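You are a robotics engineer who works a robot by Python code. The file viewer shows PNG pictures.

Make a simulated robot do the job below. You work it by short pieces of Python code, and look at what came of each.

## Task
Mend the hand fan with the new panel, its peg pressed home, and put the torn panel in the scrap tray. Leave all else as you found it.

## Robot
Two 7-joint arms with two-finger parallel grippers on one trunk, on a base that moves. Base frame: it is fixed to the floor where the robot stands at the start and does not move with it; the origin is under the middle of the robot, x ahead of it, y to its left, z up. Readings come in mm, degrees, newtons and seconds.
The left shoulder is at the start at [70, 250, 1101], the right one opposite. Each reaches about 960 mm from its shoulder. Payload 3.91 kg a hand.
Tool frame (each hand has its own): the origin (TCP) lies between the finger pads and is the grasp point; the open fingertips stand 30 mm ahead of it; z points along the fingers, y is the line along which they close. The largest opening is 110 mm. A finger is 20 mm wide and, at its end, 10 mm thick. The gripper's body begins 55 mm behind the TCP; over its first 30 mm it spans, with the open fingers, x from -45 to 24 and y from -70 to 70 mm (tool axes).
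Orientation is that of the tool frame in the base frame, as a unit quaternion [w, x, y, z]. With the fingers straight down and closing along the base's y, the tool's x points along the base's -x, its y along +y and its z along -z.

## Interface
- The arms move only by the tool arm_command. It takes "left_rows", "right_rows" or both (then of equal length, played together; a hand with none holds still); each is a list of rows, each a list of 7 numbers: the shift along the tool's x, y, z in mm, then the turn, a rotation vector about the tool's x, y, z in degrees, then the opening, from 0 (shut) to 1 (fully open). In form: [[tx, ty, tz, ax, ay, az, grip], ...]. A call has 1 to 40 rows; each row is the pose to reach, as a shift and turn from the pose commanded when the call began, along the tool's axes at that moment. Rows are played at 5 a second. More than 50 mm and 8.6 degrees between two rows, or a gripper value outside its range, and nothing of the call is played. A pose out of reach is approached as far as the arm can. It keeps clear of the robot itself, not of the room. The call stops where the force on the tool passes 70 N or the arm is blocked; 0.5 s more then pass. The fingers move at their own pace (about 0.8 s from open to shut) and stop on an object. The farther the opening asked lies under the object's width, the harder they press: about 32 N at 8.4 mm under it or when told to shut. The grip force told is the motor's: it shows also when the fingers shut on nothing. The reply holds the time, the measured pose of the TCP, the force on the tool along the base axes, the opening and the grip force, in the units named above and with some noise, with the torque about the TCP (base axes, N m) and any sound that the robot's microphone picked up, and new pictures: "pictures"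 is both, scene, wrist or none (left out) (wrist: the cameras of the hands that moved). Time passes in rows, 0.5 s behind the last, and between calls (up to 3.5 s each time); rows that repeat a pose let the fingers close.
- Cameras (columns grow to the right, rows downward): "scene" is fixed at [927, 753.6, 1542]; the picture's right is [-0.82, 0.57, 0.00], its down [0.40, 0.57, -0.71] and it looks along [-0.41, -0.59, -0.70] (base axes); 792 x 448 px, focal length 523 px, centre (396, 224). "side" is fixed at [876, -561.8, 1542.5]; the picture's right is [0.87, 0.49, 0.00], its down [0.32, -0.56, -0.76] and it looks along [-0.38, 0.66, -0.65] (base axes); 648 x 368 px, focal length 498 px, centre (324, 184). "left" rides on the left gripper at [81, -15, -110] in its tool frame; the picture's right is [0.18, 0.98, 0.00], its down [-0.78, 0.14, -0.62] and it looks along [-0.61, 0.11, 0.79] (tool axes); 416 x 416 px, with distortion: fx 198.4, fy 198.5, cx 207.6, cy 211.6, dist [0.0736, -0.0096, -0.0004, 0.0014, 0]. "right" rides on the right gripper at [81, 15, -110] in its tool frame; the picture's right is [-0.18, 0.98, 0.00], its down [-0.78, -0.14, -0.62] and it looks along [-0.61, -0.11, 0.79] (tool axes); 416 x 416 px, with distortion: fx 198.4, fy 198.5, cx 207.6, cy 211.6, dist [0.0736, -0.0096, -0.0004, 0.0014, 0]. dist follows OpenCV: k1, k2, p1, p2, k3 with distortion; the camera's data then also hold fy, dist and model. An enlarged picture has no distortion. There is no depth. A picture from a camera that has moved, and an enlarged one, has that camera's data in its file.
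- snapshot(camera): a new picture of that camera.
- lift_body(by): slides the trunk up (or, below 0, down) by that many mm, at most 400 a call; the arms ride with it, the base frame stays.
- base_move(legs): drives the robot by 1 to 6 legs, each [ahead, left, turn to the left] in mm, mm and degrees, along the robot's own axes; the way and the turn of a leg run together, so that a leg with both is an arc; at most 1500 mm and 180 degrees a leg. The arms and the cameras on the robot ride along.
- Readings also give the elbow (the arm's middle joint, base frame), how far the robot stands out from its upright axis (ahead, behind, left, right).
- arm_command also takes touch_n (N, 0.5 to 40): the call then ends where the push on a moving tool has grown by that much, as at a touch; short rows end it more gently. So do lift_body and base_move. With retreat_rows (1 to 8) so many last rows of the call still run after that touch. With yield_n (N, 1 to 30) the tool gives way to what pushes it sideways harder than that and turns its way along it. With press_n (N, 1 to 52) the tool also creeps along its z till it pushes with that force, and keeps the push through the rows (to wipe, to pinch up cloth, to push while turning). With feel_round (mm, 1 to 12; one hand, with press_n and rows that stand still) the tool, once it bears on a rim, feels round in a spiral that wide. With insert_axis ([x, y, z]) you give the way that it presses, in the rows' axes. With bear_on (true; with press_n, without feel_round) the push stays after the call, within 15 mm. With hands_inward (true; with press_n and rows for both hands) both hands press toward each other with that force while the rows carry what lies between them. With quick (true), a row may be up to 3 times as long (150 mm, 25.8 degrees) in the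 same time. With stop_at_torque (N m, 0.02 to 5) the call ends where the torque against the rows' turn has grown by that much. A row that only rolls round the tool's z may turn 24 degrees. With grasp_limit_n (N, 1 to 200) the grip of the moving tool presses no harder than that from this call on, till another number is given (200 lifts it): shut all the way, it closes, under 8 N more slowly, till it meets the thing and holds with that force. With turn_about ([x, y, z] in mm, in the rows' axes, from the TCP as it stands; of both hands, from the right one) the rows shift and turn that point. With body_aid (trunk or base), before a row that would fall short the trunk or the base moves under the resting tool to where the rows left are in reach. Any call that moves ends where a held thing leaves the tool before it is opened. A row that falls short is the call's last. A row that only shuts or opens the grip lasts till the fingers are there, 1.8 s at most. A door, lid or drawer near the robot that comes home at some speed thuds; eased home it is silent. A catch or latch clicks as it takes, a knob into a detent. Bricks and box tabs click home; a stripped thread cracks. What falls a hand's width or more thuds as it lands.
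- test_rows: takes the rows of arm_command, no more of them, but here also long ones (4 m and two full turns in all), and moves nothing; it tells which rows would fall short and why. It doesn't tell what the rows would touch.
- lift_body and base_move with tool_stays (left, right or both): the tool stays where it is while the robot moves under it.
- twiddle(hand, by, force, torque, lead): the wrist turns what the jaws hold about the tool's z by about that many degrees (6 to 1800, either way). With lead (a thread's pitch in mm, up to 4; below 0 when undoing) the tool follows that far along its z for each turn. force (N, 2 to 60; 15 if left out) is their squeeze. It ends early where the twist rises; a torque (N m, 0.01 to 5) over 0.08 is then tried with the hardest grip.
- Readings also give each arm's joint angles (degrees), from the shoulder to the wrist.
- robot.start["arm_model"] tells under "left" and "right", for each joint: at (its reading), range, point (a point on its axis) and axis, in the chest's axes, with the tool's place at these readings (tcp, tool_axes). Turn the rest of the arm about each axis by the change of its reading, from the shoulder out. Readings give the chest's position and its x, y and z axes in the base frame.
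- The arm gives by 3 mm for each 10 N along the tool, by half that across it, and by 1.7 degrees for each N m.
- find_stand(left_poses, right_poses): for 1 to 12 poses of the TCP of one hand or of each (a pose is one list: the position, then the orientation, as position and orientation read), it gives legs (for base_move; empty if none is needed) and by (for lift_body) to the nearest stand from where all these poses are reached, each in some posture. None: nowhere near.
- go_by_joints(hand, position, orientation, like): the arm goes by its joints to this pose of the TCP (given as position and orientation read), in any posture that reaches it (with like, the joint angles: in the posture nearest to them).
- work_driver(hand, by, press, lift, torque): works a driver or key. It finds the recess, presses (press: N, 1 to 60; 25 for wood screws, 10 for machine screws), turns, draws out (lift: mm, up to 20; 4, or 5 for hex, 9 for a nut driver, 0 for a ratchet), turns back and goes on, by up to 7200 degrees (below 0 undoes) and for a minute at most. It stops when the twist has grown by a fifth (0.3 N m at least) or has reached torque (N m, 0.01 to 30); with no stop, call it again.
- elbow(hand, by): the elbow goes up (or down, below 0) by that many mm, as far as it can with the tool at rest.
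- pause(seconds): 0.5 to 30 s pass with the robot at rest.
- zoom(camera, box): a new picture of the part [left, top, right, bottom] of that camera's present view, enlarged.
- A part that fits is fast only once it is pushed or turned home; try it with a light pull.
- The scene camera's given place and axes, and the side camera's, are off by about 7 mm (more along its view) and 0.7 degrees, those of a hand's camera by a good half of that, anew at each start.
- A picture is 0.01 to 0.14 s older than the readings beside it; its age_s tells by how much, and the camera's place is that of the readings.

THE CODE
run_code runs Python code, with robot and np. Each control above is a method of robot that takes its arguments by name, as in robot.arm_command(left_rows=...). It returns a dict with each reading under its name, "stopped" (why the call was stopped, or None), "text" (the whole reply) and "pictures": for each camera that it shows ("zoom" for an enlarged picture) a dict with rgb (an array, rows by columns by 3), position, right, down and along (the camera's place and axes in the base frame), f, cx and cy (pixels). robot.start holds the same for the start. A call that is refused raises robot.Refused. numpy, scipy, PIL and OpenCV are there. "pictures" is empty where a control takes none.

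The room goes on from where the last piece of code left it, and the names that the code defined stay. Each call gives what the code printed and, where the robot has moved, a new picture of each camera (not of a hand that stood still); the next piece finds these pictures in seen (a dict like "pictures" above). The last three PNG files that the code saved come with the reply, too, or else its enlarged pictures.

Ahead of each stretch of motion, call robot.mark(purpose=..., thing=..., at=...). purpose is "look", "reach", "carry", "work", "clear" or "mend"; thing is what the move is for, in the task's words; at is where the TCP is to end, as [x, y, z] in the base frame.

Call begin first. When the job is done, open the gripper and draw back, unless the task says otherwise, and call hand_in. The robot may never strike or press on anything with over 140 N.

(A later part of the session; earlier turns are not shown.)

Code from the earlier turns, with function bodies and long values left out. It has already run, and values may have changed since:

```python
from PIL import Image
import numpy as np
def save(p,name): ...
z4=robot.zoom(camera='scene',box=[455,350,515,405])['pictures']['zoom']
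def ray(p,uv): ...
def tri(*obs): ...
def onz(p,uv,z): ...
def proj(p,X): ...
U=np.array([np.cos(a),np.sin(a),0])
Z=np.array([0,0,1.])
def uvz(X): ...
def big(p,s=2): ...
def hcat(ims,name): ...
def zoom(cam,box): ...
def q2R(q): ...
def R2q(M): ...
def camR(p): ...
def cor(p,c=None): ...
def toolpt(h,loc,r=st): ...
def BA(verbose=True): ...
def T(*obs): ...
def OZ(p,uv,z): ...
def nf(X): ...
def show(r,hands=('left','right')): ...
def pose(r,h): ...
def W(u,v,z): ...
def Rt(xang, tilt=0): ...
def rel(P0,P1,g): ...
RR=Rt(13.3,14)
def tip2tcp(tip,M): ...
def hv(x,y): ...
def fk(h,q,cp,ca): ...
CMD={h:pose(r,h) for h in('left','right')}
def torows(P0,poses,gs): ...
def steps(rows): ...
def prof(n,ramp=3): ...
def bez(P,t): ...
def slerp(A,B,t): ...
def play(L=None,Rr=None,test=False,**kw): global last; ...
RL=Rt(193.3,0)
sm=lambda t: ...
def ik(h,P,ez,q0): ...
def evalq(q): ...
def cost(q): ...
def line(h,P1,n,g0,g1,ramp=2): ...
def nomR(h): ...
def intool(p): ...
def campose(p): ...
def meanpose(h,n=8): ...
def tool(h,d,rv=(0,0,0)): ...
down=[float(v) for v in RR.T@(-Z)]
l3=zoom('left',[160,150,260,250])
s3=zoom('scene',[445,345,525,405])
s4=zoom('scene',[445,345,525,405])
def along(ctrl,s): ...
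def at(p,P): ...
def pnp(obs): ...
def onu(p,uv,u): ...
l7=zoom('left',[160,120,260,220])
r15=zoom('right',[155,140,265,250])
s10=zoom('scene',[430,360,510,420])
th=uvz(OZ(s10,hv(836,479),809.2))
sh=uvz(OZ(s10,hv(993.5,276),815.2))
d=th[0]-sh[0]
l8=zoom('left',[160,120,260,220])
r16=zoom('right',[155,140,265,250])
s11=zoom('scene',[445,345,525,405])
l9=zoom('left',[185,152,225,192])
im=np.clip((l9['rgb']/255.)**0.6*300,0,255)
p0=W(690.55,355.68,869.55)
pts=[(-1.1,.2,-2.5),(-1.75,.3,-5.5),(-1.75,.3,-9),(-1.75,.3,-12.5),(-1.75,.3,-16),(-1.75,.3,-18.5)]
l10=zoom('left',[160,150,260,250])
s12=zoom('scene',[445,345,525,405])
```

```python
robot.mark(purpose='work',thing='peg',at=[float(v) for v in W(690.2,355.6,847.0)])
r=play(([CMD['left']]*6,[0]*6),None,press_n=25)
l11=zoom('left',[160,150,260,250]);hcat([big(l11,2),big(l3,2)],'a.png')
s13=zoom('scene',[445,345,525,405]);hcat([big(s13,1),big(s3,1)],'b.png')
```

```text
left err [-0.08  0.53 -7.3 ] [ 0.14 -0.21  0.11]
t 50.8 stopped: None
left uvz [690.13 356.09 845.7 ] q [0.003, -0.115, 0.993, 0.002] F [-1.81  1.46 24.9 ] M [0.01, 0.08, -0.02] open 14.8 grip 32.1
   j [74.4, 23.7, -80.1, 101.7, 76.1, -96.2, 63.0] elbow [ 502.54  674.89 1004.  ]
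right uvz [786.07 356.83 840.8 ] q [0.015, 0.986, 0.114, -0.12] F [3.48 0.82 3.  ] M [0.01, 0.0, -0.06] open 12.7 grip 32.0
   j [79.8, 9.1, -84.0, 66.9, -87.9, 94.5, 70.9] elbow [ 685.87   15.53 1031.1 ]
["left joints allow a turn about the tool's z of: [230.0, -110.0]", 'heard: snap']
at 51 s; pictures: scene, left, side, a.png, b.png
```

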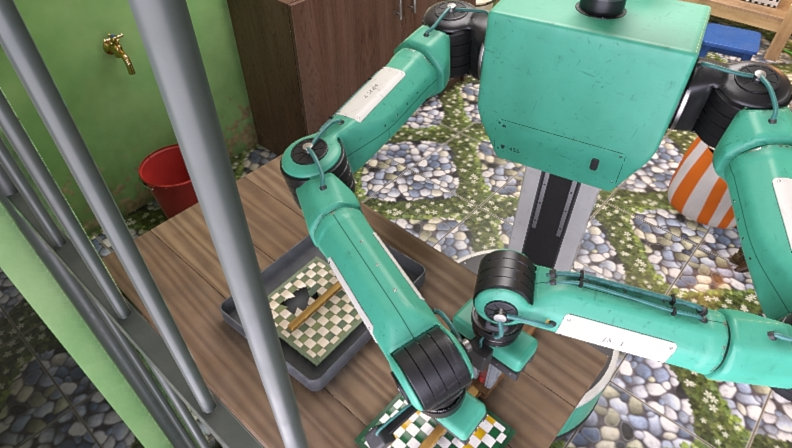

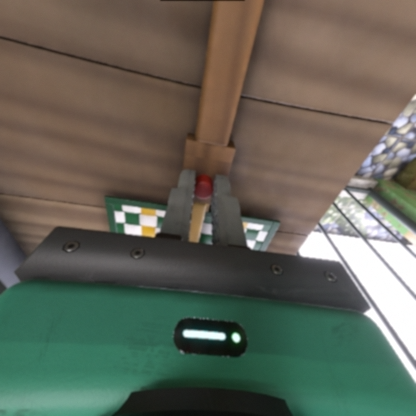

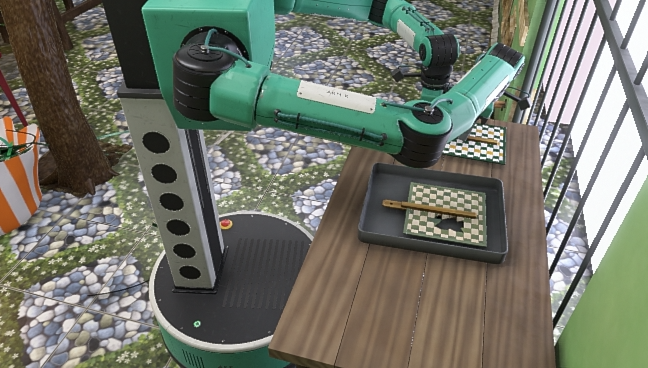

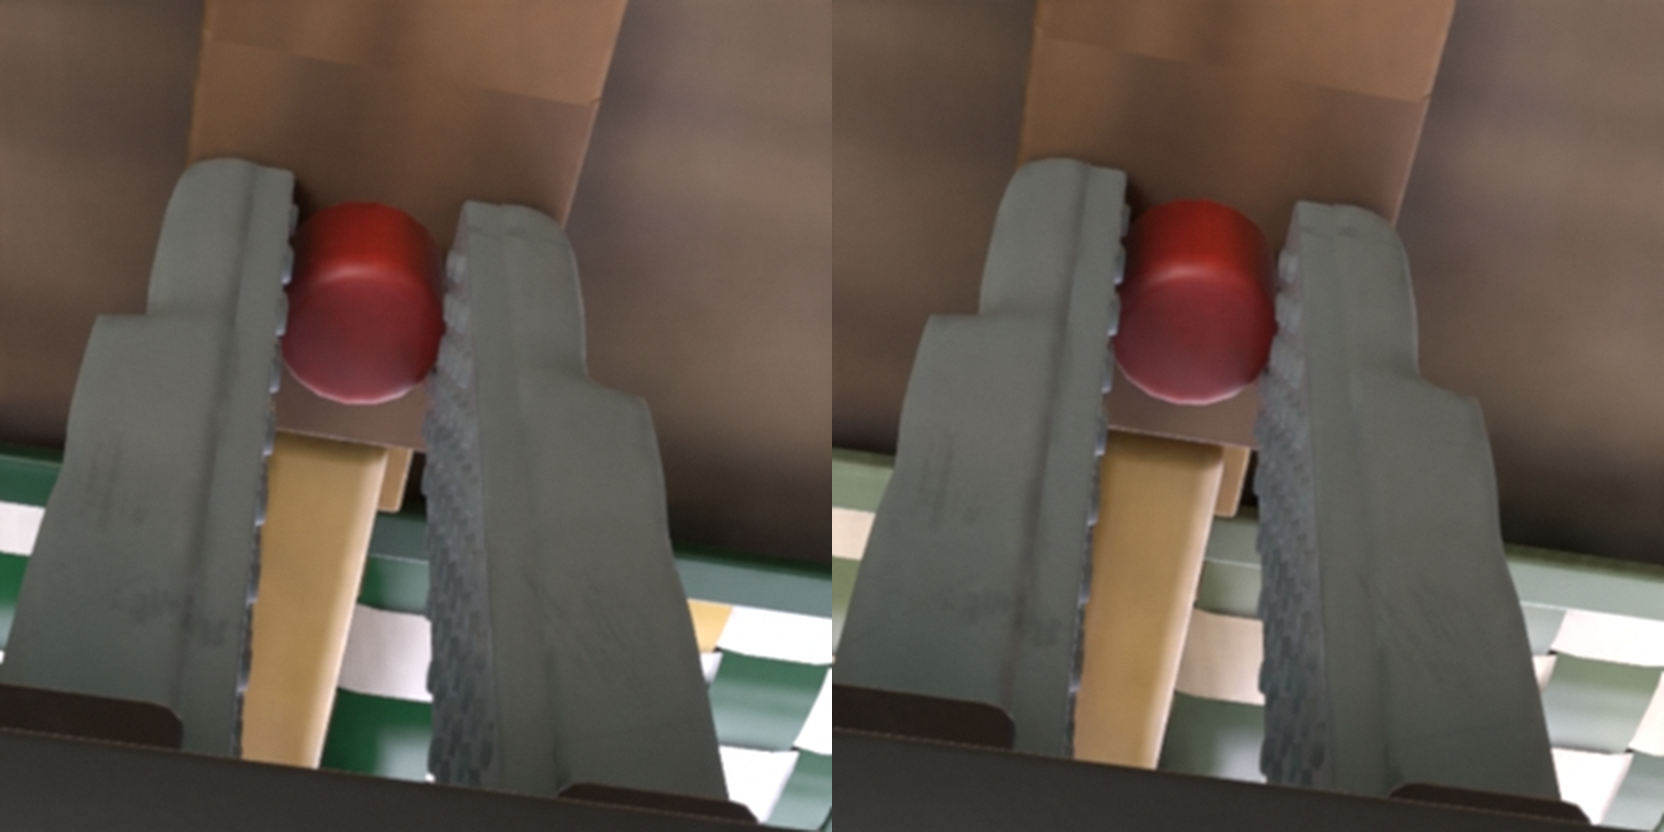

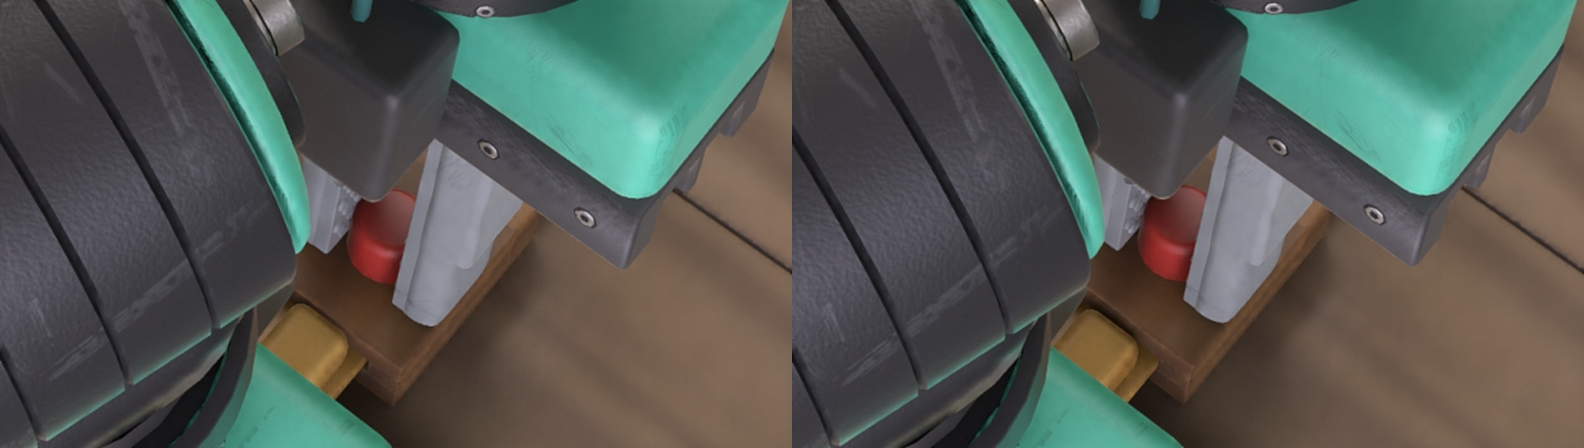

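```python
p0=CMD['left'][0];M0=CMD['left'][1];SEAT=(p0,M0)
robot.mark(purpose='work',thing='peg',at=[float(v) for v in p0+2.5*Z])
r=play(([(p0+d*Z,M0) for d in (1,2,2.5,2.5)],[0]*4),None)
l12=zoom('left',[160,150,260,250]);hcat([big(l12,2),big(l3,2)],'a.png')
s14=zoom('scene',[445,345,525,405]);hcat([big(s14,1),big(s13,1)],'b.png')
```

```text
left err [ 0.07 -0.12 -2.5 ] [-0.15  0.33  0.11]
t 51.7 stopped: None
left uvz [690.2  355.97 845.7 ] q [0.0, -0.114, 0.993, 0.003] F [-3.28  2.63 18.6 ] M [0.06, 0.11, -0.01] open 14.8 grip 32.3
   j [74.5, 23.6, -80.1, 101.6, 76.3, -96.4, 62.9] elbow [ 502.63  673.54 1003.5 ]
right uvz [786.1  356.93 840.8 ] q [0.015, 0.986, 0.114, -0.12] F [ 2.58 -0.4   2.1 ] M [0.02, -0.04, -0.03] open 12.7 grip 32.1
   j [79.9, 9.1, -84.0, 67.0, -87.9, 94.6, 71.0] elbow [ 683.98   13.2  1032.9 ]
["left joints allow a turn about the tool's z of: [230.0, -110.0]"]
at 52 s; pictures: scene, side, a.png, b.png
```

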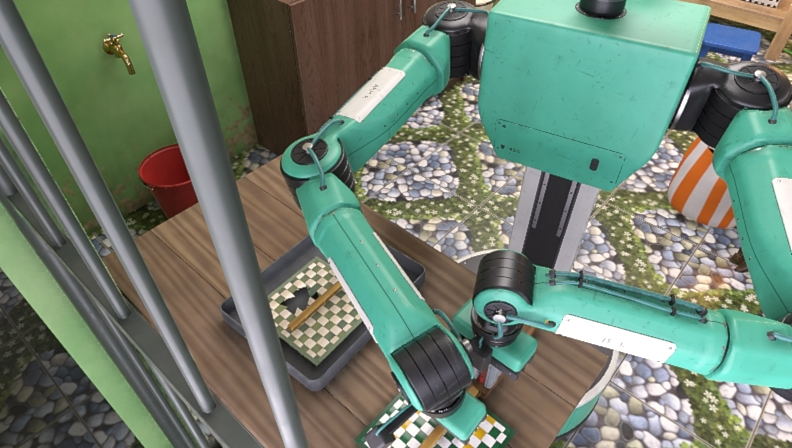

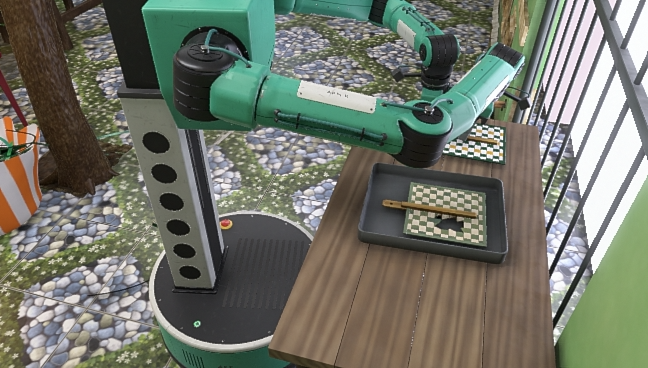

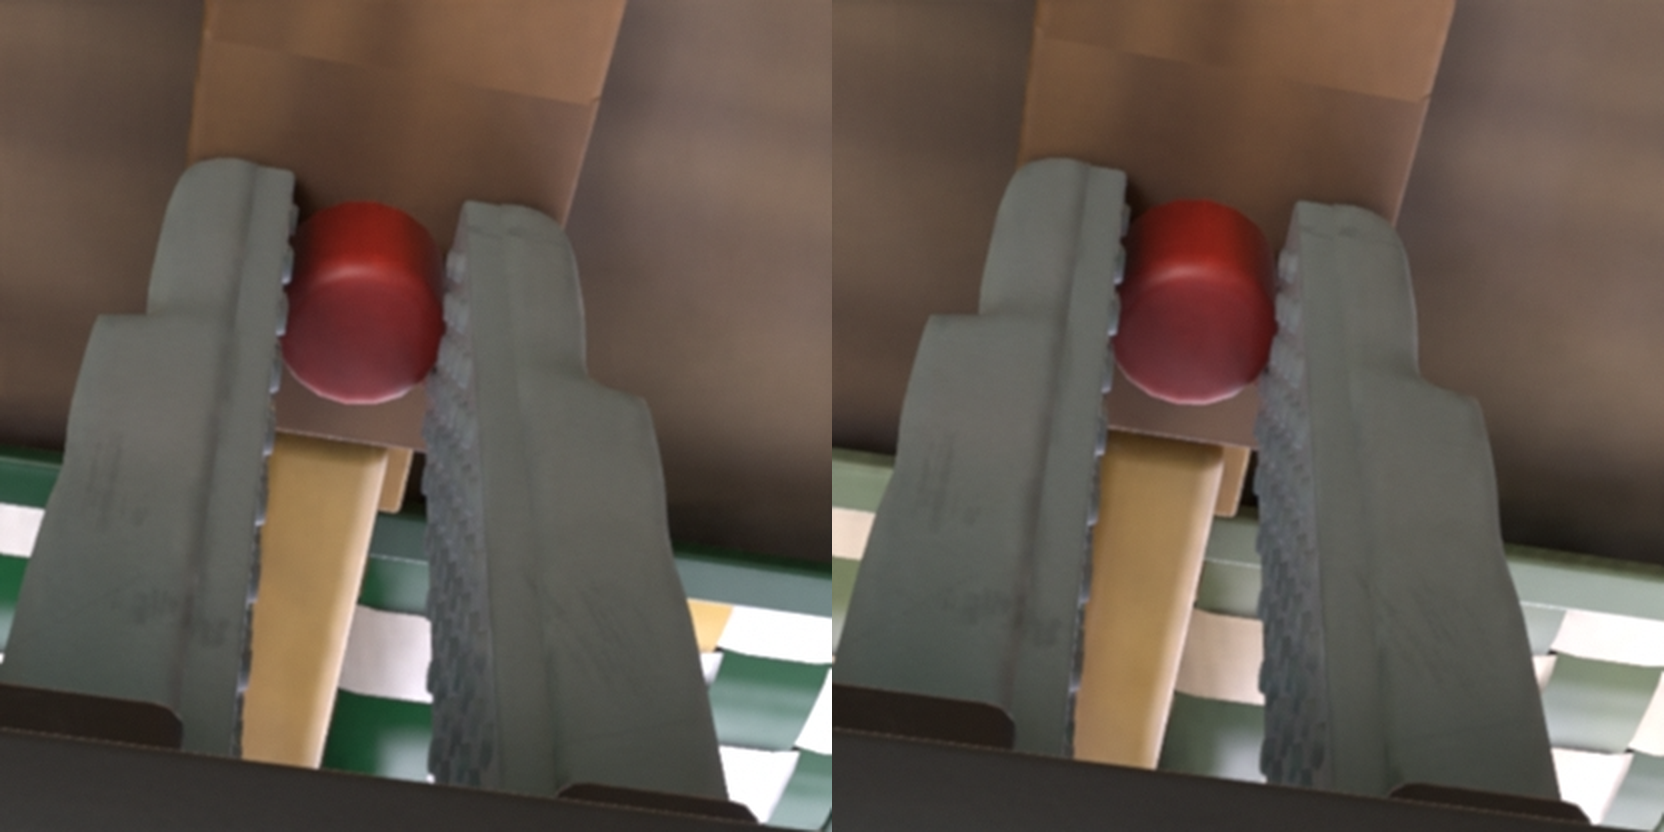

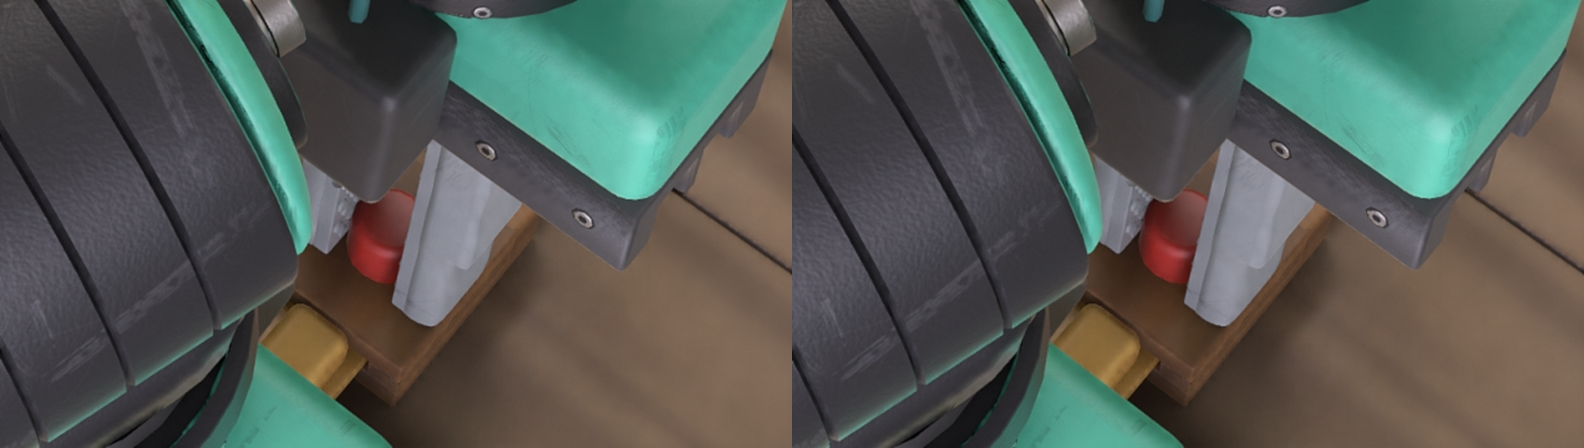

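```python
p0,M0=CMD['left']
r=play(([(p0+d*Z,M0) for d in (2.5,5.5,7.8,9,9)],[0]*5),None)
l13=zoom('left',[160,150,260,250]);hcat([big(l13,2),big(l3,2)],'a.png')
s15=zoom('scene',[445,345,525,405]);hcat([big(s15,1),big(s13,1)],'b.png')
```

```text
left err [-0.29 -1.68 -7.1 ] [-0.01  0.11  0.  ]
t 53.7 stopped: None
left uvz [689.91 354.29 847.6 ] q [-0.001, -0.114, 0.993, 0.003] F [ 0.79  0.74 -1.9 ] M [0.01, 0.01, 0.0] open 14.8 grip 31.7
   j [74.5, 23.5, -80.0, 102.0, 76.4, -96.7, 63.4] elbow [ 503.83  674.69 1004.4 ]
right uvz [786.   356.96 840.9 ] q [0.014, 0.986, 0.115, -0.121] F [-0.37 -1.56  3.3 ] M [0.01, 0.04, 0.02] open 12.7 grip 32.3
   j [79.9, 9.2, -84.0, 67.3, -87.8, 94.7, 71.1] elbow [ 683.98   13.2  1032.9 ]
["left joints allow a turn about the tool's z of: [170.0, -110.0]"]
at 54 s; pictures: scene, side, a.png, b.png
```

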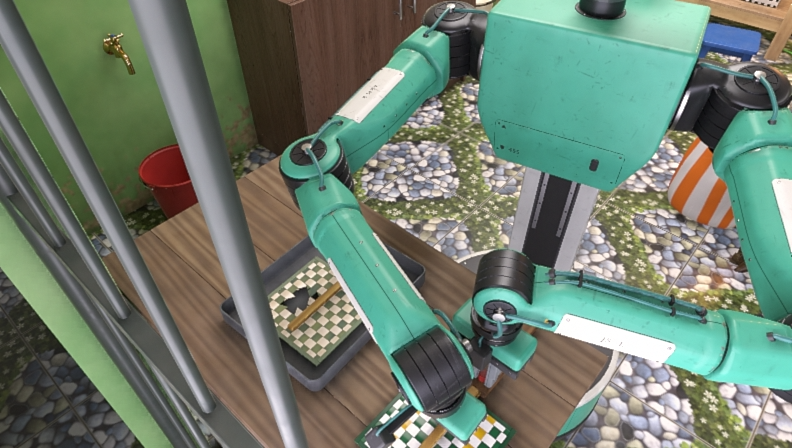

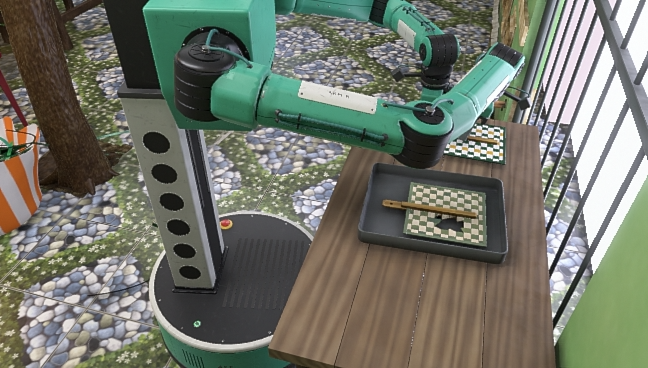

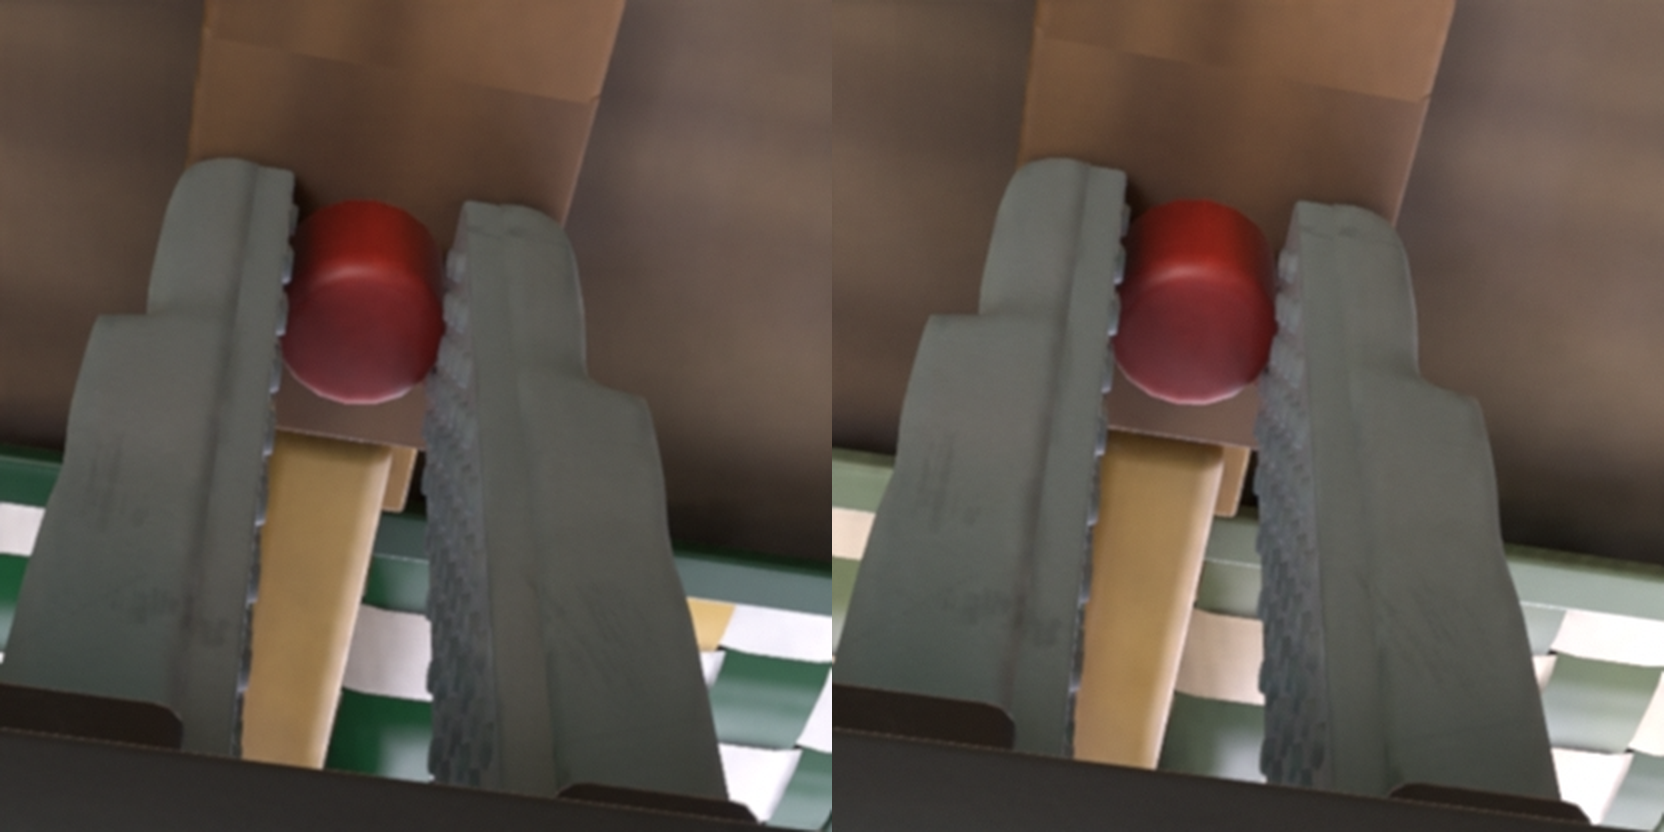

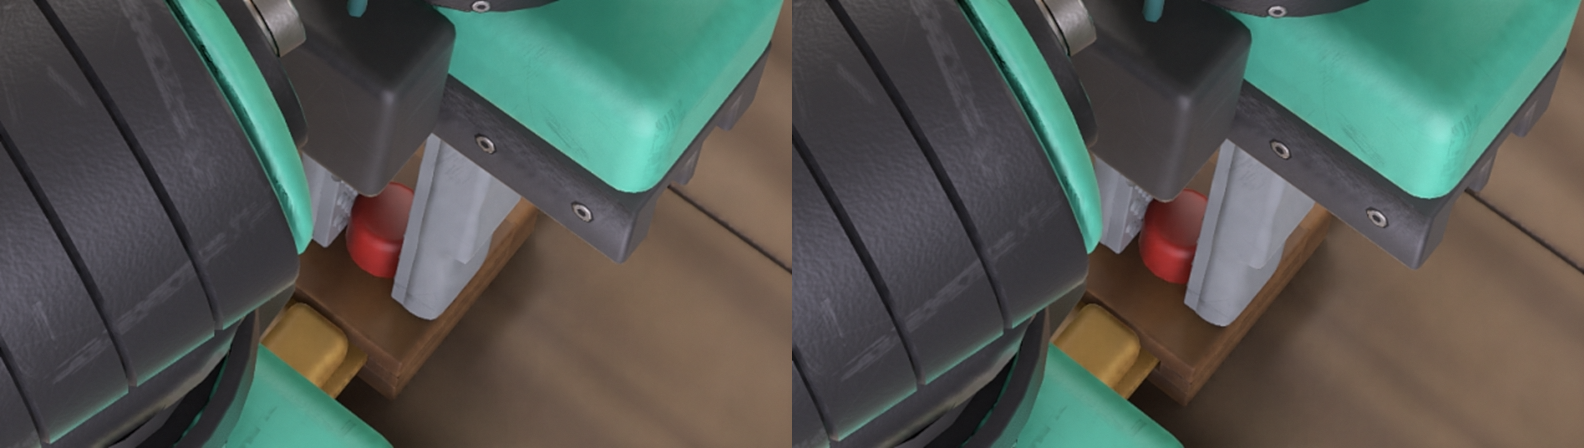

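```python
pl,Ml=CMD['left'];pr,Mr=CMD['right']
eL=pl+W(-70,70,110);eR=pr+W(-20,-110,125)
robot.mark(purpose='clear',thing='hand fan',at=[float(v) for v in eL])
s=prof(9,3)
pl2=pl-2*Z
Lp=[(pl2,Ml),(pl2,Ml)]+[(p,Ml) for p in along([pl2,pl2+70*Z,eL],s)]
Rp=[(pr,Mr),(pr,Mr)]+[(p,Mr) for p in along([pr,pr+W(10,0,80),eR],s)]
g=[0,0.4]+[0.4+0.6*t for t in s]
r=play((Lp,g),(Rp,g))
f1=zoom('scene',[455,350,515,405]);hcat([big(f1,1),big(z4,1)],'a.png')
f2=zoom('side',[360,95,520,175]);f3=zoom('side',[350,150,520,275]);hcat([big(f2,1),big(f3,1)],'b.png')
f4=zoom('scene',[200,200,580,448]);save(f4,'c.png')
```

```text
left err [-1.68  2.33 -0.1 ] [-0.1  -0.13 -0.11]
right err [ 0.28 -0.44  1.  ] [-0.29 -0.15  0.26]
t 56.6 stopped: None
left uvz [618.23 426.62 957.5 ] q [0.0, -0.115, 0.993, 0.004] F [ 0.14  0.17 -0.3 ] M [-0.02, 0.02, -0.02] open 107.6 grip 0.1
   j [85.6, 37.4, -77.2, 117.3, 91.2, -100.9, 66.5] elbow [ 451.91  751.08 1082.  ]
right uvz [766.81 245.79 966.6 ] q [0.017, 0.986, 0.113, -0.122] F [0.24 0.15 0.3 ] M [0.01, 0.03, 0.0] open 109.8 grip 0.1
   j [89.7, 25.6, -82.0, 86.9, -77.1, 101.5, 76.7] elbow [ 689.57  -99.2  1102.  ]
["left joints allow a turn about the tool's z of: [230.0, -100.0]", "right joints allow a turn about the tool's z of: [100.0, -250.0]"]
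at 57 s; pictures: scene, right, left, side, a.png, b.png, c.png
```

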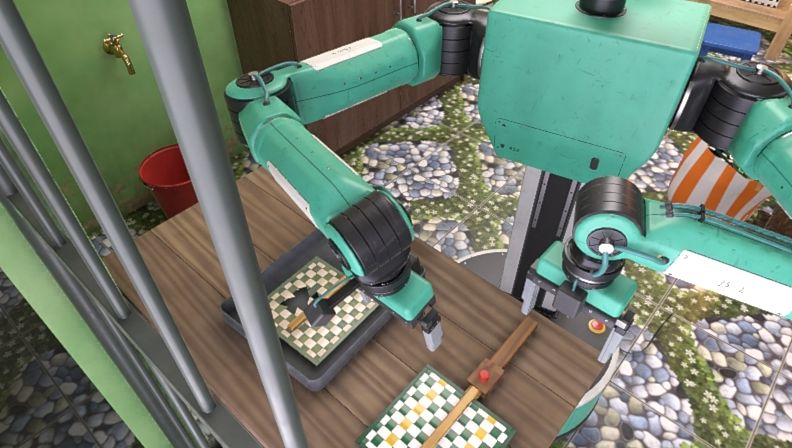

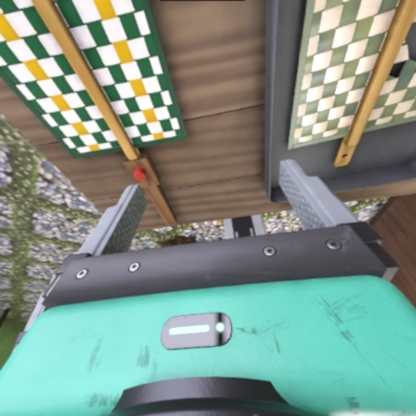

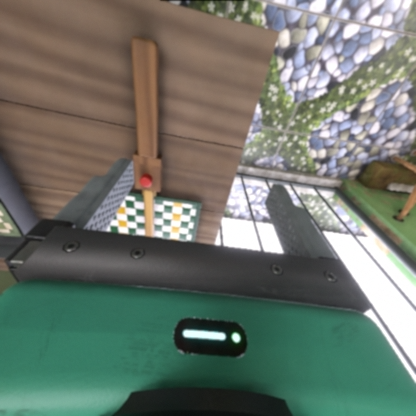

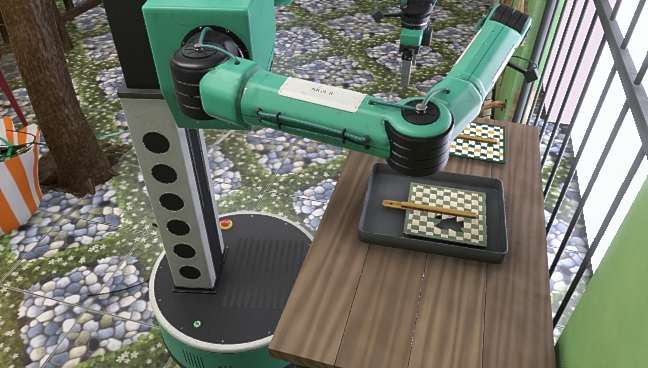

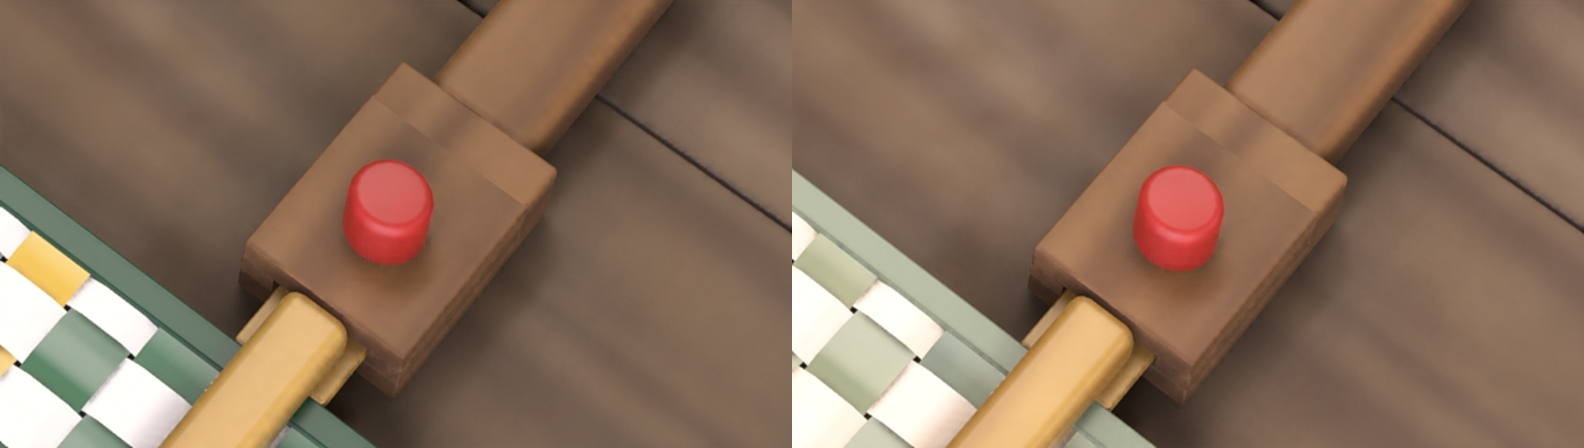

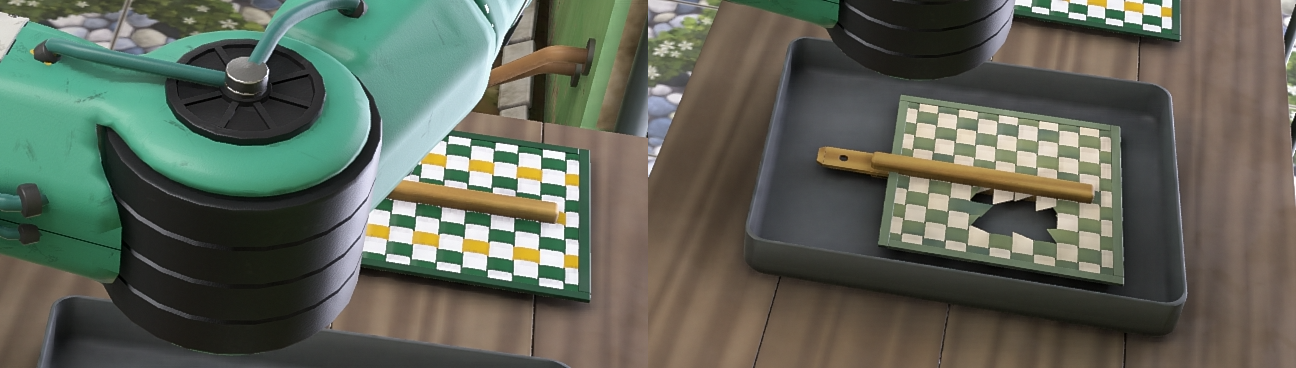

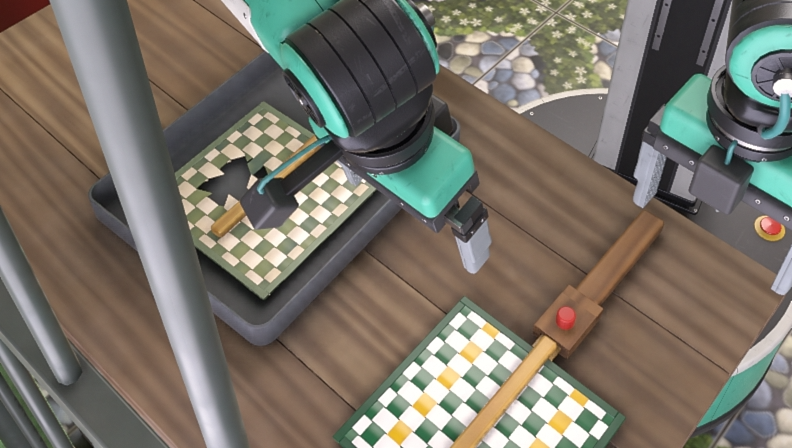

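Request:
hand_in()

```text
Handed in.
```

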